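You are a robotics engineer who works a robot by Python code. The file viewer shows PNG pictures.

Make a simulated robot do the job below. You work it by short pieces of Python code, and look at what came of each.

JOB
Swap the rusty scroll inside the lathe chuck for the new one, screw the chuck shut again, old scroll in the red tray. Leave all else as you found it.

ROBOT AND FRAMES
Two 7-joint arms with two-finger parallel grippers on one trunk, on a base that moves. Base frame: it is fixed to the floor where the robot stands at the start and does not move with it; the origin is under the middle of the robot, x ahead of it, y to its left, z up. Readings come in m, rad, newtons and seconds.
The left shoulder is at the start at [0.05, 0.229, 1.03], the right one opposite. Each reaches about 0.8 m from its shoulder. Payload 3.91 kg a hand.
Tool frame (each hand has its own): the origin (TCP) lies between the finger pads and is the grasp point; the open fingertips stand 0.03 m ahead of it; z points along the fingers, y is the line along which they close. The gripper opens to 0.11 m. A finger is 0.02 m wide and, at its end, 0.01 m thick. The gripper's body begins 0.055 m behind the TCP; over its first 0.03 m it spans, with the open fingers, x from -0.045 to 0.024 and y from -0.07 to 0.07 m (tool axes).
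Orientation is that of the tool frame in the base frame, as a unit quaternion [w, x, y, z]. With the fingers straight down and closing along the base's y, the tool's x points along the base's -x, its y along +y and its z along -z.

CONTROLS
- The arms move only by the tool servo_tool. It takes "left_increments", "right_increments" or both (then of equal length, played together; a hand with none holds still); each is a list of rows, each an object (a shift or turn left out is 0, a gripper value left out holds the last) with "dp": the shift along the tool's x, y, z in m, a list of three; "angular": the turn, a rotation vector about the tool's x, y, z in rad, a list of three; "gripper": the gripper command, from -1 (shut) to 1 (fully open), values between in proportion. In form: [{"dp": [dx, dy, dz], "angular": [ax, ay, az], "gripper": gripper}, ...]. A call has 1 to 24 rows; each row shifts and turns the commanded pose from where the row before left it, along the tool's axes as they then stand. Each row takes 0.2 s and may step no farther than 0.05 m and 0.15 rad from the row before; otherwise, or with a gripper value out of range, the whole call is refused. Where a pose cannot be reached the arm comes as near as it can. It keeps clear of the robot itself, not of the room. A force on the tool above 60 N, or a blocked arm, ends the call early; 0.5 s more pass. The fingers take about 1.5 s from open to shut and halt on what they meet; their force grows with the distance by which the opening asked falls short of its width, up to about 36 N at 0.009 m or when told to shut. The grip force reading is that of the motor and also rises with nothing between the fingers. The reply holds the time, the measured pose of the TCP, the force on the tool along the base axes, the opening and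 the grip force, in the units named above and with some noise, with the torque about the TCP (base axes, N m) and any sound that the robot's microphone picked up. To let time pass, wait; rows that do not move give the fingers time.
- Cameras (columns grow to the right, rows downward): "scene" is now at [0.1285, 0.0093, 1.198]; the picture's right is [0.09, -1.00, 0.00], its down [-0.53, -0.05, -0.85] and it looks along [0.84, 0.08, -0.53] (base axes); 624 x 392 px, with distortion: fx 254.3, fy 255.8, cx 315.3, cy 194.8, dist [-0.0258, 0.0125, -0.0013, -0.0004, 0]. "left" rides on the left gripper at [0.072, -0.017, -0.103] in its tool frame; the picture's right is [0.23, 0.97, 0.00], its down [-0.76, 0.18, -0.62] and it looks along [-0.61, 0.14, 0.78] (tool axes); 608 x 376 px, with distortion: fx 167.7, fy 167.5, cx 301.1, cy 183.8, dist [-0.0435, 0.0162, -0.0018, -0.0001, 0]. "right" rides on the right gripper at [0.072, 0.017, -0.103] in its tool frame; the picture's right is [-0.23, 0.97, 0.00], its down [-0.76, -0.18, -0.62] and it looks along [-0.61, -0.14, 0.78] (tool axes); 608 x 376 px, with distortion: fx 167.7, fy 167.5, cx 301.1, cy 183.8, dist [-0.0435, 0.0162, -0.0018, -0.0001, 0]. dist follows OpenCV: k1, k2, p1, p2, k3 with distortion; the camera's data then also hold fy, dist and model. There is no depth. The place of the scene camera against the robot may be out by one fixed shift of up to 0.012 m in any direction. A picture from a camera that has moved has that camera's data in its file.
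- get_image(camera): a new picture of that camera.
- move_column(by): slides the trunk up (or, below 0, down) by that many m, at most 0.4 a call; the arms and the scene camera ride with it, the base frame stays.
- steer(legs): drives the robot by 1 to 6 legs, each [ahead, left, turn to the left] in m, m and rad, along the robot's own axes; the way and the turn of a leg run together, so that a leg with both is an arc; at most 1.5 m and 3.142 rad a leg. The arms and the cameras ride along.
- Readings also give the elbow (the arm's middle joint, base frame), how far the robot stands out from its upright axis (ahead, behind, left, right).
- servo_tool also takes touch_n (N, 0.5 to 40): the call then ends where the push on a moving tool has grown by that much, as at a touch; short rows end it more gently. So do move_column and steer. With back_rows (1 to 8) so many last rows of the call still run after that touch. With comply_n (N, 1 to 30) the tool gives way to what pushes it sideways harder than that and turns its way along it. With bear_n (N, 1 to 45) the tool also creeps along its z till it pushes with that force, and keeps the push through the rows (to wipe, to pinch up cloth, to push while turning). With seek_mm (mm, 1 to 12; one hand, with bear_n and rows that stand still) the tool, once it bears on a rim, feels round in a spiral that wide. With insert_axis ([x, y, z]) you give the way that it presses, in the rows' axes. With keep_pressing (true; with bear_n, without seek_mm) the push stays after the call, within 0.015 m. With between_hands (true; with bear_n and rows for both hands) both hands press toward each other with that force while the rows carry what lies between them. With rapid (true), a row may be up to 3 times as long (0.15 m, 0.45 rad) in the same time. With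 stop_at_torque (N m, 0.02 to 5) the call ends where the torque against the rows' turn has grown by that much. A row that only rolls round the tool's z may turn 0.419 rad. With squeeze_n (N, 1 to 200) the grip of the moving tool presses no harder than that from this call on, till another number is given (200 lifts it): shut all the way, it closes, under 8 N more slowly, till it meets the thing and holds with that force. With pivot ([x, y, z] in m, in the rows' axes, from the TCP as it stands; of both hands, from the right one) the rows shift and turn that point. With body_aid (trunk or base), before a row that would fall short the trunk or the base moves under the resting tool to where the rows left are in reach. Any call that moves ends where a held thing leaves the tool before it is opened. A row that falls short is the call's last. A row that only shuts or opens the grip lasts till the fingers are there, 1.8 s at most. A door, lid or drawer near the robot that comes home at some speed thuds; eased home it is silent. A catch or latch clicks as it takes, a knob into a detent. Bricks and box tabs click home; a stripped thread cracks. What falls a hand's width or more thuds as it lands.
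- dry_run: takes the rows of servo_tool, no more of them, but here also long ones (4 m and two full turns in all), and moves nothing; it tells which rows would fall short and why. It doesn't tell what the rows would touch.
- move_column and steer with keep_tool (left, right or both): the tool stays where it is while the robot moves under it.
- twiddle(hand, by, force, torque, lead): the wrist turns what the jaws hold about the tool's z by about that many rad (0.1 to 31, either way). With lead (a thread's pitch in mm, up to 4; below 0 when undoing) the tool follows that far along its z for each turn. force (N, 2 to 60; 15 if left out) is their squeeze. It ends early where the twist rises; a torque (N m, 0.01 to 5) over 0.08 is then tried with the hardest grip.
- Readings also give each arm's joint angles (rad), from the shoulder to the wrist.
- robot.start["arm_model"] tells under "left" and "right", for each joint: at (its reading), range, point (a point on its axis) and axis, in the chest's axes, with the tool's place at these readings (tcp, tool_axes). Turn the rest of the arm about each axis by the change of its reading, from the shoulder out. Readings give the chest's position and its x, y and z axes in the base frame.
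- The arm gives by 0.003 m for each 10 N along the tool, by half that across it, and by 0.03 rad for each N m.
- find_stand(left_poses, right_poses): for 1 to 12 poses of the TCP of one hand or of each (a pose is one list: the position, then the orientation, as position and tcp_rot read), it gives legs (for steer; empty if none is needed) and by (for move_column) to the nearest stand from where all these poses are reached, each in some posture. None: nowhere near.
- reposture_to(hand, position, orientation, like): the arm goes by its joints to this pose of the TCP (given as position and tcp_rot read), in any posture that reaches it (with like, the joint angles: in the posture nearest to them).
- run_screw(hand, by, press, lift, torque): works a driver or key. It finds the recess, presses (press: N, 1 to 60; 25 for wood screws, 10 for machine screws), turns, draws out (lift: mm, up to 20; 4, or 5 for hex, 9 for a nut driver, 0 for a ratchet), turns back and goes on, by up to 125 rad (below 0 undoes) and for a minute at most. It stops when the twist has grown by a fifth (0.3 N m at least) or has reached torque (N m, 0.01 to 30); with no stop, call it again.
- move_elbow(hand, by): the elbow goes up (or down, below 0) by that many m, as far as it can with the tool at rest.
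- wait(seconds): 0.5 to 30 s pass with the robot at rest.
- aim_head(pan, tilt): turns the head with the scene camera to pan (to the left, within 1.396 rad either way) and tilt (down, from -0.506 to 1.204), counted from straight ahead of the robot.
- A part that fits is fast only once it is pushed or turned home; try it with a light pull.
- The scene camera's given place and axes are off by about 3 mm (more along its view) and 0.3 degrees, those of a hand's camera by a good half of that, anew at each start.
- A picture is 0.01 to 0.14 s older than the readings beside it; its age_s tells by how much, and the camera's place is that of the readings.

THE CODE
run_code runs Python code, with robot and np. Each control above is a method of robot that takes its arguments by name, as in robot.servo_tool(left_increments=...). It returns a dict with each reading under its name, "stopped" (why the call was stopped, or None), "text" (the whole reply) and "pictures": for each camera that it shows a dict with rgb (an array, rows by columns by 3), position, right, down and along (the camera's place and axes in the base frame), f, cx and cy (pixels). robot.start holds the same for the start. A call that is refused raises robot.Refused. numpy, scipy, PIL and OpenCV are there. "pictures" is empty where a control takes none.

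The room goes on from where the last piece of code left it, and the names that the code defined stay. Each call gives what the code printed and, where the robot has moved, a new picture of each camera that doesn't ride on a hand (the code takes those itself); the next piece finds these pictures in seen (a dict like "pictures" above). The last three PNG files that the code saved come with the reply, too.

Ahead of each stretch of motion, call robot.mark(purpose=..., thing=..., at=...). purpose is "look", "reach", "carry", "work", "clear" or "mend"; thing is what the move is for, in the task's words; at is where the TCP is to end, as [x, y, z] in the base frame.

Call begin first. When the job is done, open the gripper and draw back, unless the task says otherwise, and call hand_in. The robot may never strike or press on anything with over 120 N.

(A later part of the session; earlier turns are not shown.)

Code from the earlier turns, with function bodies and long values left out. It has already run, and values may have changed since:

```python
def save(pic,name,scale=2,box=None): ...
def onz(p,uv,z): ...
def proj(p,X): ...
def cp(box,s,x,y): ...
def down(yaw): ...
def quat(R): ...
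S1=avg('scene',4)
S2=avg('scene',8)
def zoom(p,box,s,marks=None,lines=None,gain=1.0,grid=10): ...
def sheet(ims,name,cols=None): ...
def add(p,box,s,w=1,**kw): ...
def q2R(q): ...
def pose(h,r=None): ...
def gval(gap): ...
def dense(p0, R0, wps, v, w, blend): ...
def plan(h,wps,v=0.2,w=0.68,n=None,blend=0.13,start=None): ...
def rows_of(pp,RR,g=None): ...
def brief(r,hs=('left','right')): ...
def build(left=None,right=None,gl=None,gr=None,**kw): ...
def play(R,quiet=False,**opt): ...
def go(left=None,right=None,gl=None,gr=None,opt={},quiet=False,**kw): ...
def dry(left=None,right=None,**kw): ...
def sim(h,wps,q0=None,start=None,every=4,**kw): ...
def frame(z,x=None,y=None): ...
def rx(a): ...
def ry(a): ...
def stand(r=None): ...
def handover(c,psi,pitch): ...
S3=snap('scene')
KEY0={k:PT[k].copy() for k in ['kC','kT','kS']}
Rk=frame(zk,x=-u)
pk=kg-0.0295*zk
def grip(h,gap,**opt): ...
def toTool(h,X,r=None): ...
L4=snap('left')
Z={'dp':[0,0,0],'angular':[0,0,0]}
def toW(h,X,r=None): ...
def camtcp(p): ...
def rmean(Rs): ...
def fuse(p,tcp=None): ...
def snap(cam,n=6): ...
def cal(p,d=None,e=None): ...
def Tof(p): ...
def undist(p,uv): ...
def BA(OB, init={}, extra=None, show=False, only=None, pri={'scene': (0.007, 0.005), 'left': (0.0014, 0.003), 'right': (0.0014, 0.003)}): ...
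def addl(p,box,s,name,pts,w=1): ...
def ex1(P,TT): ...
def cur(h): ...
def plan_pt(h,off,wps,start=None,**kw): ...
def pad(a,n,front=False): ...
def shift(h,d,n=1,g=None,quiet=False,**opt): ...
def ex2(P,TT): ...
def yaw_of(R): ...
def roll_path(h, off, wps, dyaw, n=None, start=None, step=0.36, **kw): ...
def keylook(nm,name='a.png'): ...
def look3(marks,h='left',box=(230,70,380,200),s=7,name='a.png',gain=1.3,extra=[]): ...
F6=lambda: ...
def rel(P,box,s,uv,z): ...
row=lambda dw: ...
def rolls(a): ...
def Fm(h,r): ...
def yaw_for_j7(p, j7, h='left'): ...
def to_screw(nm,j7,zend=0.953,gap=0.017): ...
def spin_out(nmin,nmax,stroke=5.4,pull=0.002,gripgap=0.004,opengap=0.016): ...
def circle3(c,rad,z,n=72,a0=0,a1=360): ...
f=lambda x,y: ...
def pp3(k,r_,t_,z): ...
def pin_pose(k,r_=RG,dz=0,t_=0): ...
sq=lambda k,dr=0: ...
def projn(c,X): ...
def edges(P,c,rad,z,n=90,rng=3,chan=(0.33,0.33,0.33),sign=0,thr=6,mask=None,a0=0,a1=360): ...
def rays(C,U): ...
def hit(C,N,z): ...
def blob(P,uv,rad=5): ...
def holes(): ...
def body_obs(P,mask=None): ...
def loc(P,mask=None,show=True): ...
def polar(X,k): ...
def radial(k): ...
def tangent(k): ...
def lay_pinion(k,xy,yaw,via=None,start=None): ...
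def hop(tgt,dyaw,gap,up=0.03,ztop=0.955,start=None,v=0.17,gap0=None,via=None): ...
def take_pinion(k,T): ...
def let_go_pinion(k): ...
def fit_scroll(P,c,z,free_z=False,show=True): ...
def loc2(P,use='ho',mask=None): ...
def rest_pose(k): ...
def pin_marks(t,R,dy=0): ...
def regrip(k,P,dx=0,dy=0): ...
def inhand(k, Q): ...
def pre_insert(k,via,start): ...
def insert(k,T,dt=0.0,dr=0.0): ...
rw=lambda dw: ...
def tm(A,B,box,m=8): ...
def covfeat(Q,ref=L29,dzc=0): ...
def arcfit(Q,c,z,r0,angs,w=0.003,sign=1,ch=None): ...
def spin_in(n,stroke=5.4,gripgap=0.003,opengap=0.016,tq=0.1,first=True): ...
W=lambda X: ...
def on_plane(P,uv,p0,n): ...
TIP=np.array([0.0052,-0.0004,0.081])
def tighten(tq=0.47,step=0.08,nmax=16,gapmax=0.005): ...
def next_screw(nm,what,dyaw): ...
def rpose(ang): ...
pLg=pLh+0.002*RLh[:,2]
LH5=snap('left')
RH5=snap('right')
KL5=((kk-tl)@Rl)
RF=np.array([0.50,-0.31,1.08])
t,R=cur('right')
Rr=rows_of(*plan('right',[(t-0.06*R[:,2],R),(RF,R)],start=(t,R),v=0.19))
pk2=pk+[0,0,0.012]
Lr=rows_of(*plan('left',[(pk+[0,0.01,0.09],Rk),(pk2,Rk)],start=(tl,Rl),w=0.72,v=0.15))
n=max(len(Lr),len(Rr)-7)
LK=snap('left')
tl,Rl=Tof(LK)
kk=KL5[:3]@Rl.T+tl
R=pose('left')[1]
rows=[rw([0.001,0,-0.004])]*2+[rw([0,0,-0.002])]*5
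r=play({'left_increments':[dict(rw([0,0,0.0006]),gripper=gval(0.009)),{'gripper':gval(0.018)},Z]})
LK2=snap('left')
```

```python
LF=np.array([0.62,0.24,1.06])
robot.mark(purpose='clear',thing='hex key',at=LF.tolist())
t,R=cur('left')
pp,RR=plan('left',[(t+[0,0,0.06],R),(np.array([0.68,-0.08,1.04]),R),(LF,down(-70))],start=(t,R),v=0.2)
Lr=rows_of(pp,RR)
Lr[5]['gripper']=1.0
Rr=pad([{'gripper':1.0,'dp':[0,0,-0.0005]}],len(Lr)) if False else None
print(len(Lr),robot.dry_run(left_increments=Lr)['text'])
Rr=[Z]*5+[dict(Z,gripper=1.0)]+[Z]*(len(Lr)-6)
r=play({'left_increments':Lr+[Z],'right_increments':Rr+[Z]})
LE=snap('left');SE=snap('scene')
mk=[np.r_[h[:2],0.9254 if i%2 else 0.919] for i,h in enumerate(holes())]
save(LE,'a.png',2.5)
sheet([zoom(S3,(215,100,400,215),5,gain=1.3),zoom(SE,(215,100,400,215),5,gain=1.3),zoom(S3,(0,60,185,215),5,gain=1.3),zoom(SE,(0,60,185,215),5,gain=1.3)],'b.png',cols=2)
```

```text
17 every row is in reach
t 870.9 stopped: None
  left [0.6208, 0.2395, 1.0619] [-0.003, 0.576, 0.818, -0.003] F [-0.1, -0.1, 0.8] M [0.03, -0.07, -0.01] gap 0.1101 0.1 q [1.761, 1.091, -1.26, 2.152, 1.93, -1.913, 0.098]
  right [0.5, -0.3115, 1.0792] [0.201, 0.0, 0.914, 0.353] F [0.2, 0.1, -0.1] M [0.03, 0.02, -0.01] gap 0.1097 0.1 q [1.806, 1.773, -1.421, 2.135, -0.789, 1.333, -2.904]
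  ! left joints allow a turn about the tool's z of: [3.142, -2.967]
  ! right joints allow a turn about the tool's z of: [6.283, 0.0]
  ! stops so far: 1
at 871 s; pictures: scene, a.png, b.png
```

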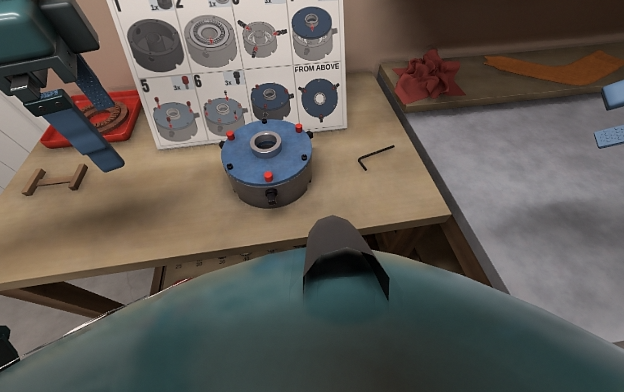

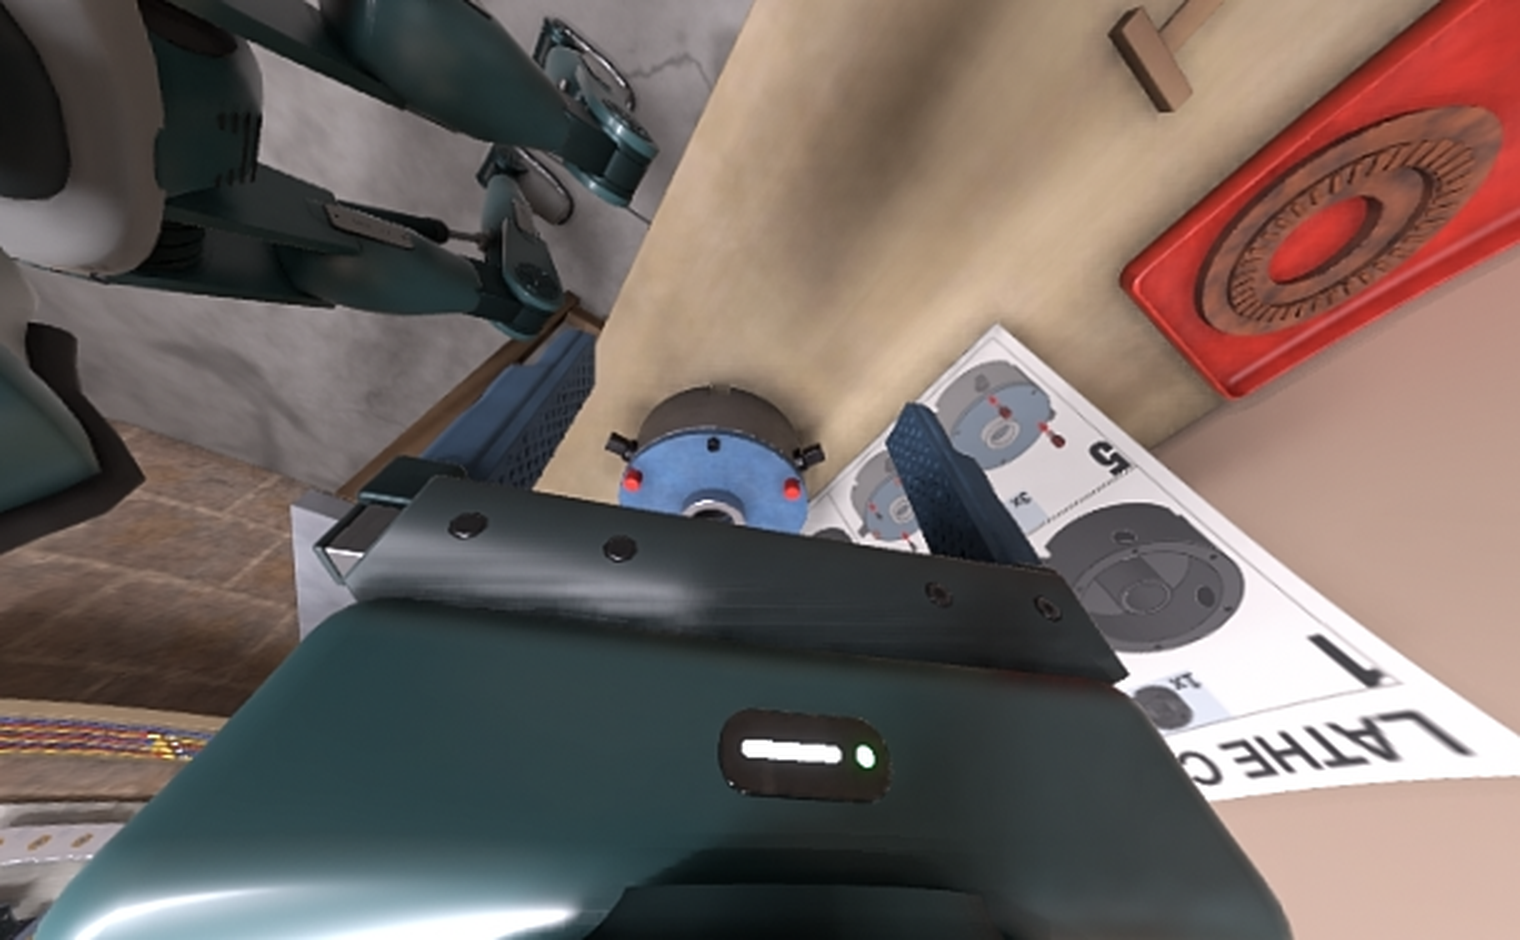

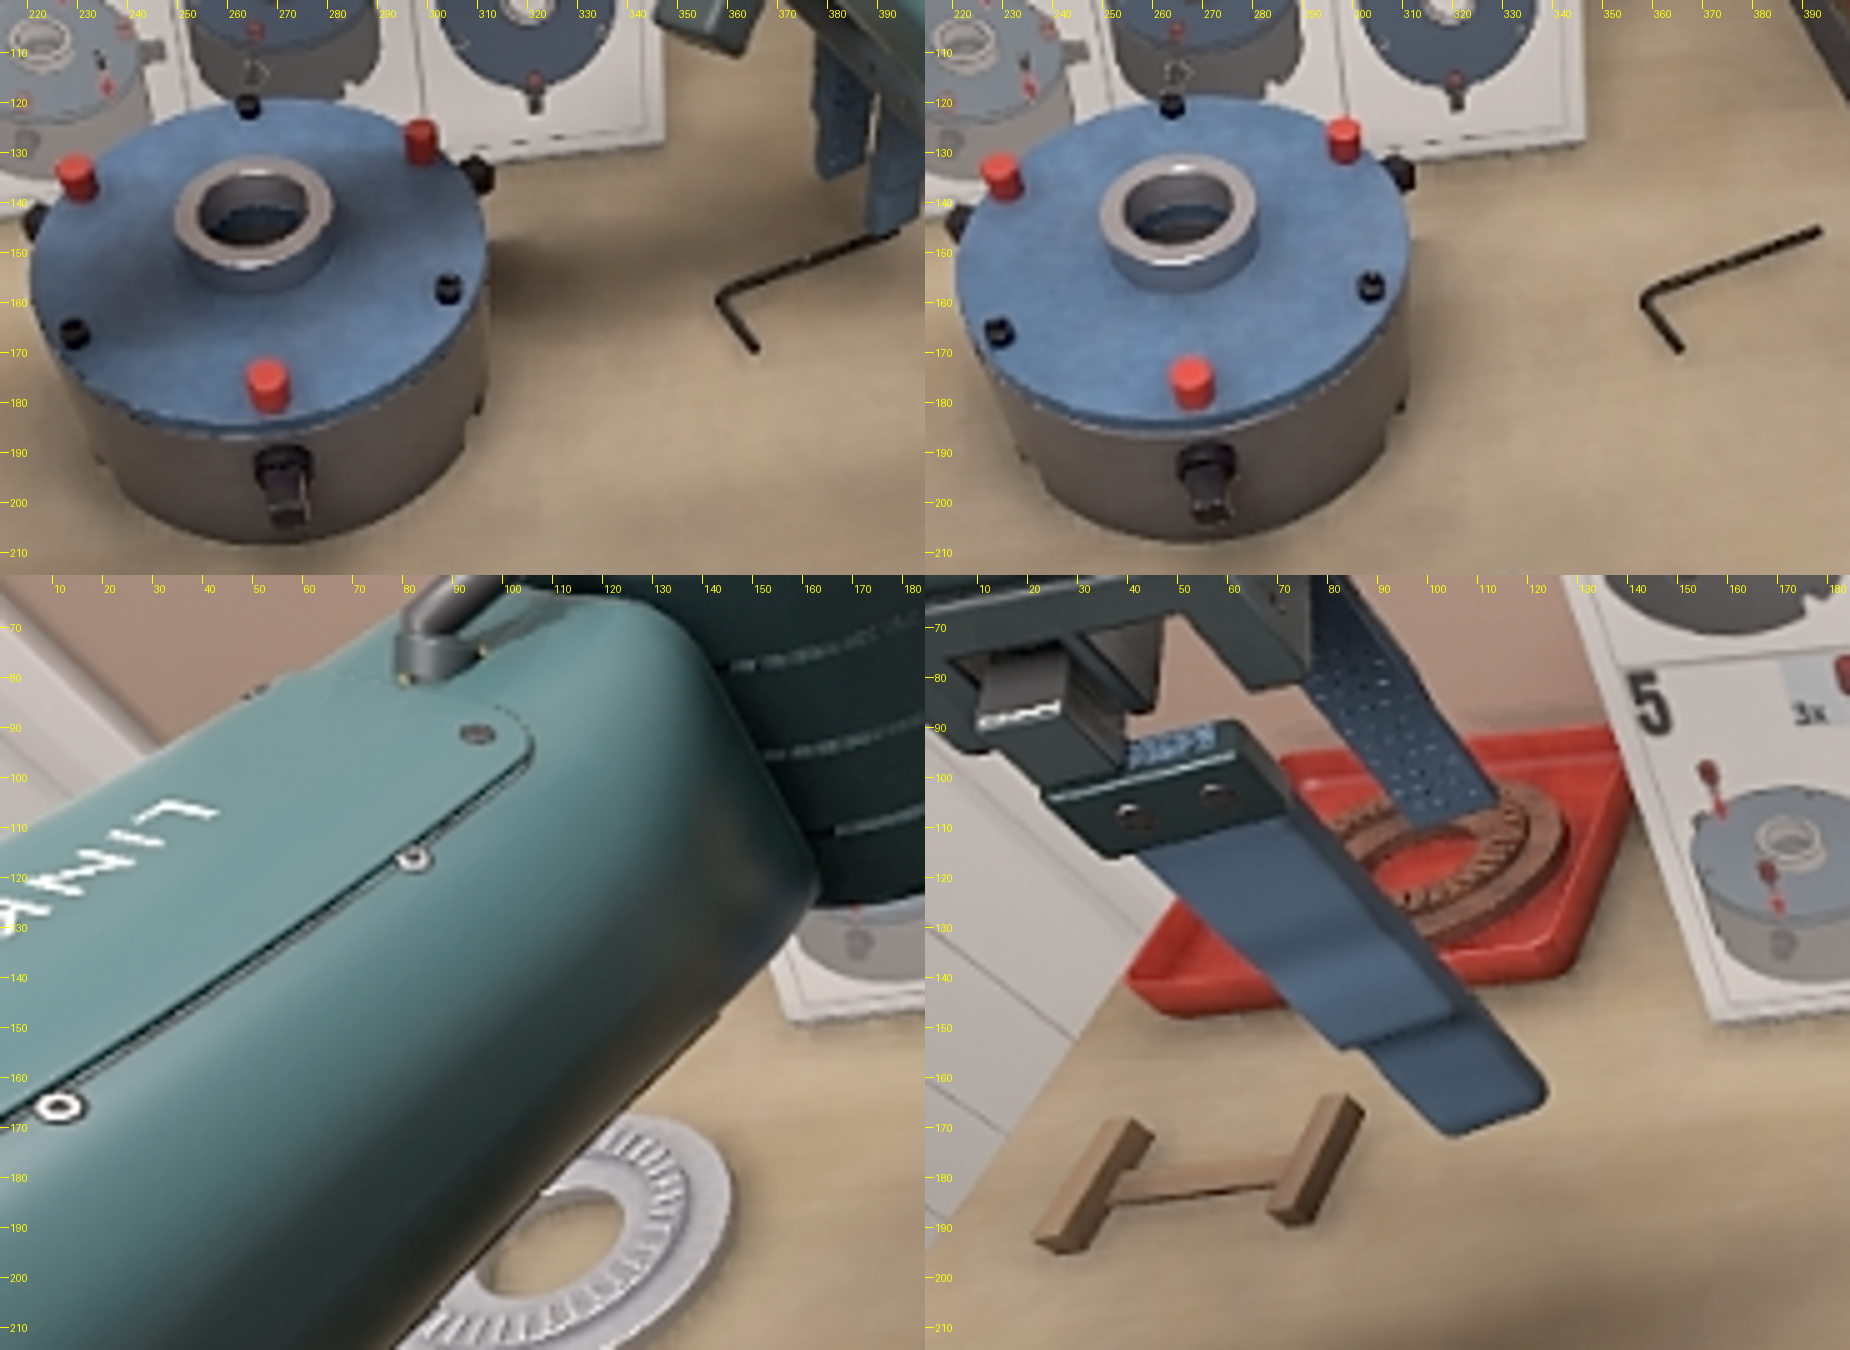

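```python
box=(0,60,185,215)
pts=[onz(cal(SE),cp(box,5,x-925,y-575),z) for x,y,z in [(1046,1238,0.851),(1136,1126,0.851),(1285,1208,0.851),(1350,1103,0.851),(1135,975,0.862),(1560,935,0.862)]]
print(np.round(pts,3))
ims=[]
for Sx in (S1,S2,SE):
    Sx.setdefault('cam','scene');uv=proj(cal(Sx),pts);c=uv.mean(0).astype(int);x0=max(0,c[0]-70);y0=max(0,c[1]-60)
    ims.append(zoom(Sx,(x0,y0,x0+140,y0+110),4,marks=uv,gain=1.2))
sheet(ims,'a.png')
```

```text
[[0.72  0.526 0.851]
 [0.774 0.518 0.851]
 [0.72  0.445 0.851]
 [0.773 0.44  0.851]
 [0.854 0.542 0.862]
 [0.85  0.371 0.862]]
at 871 s; pictures: a.png
```

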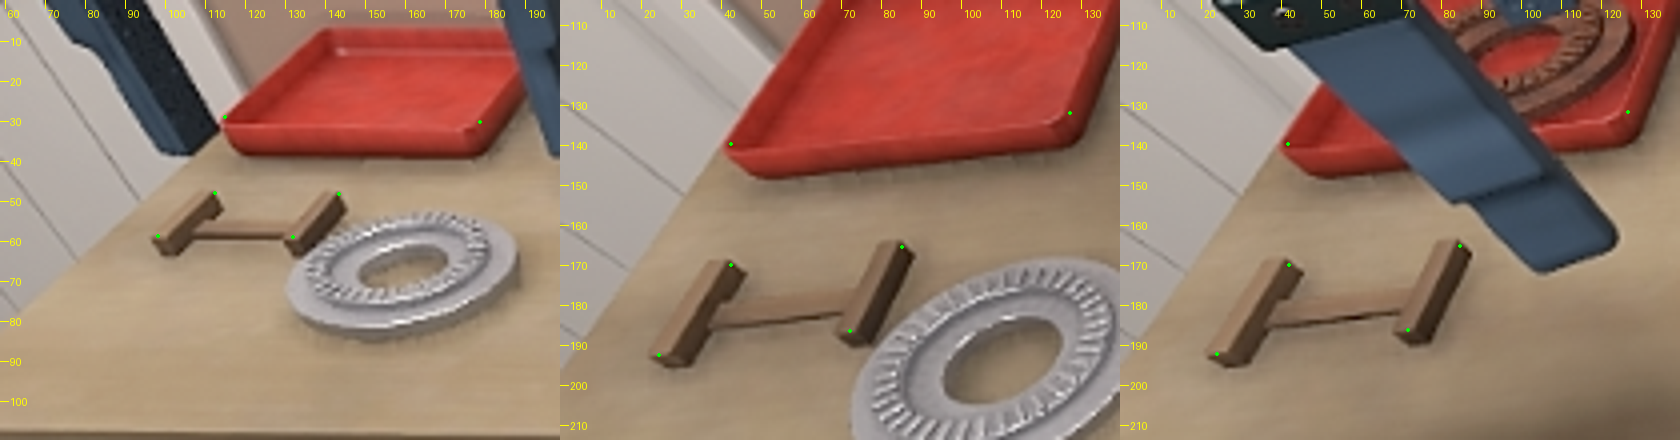

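Request:
hand_in()

```text
Handed in.
```

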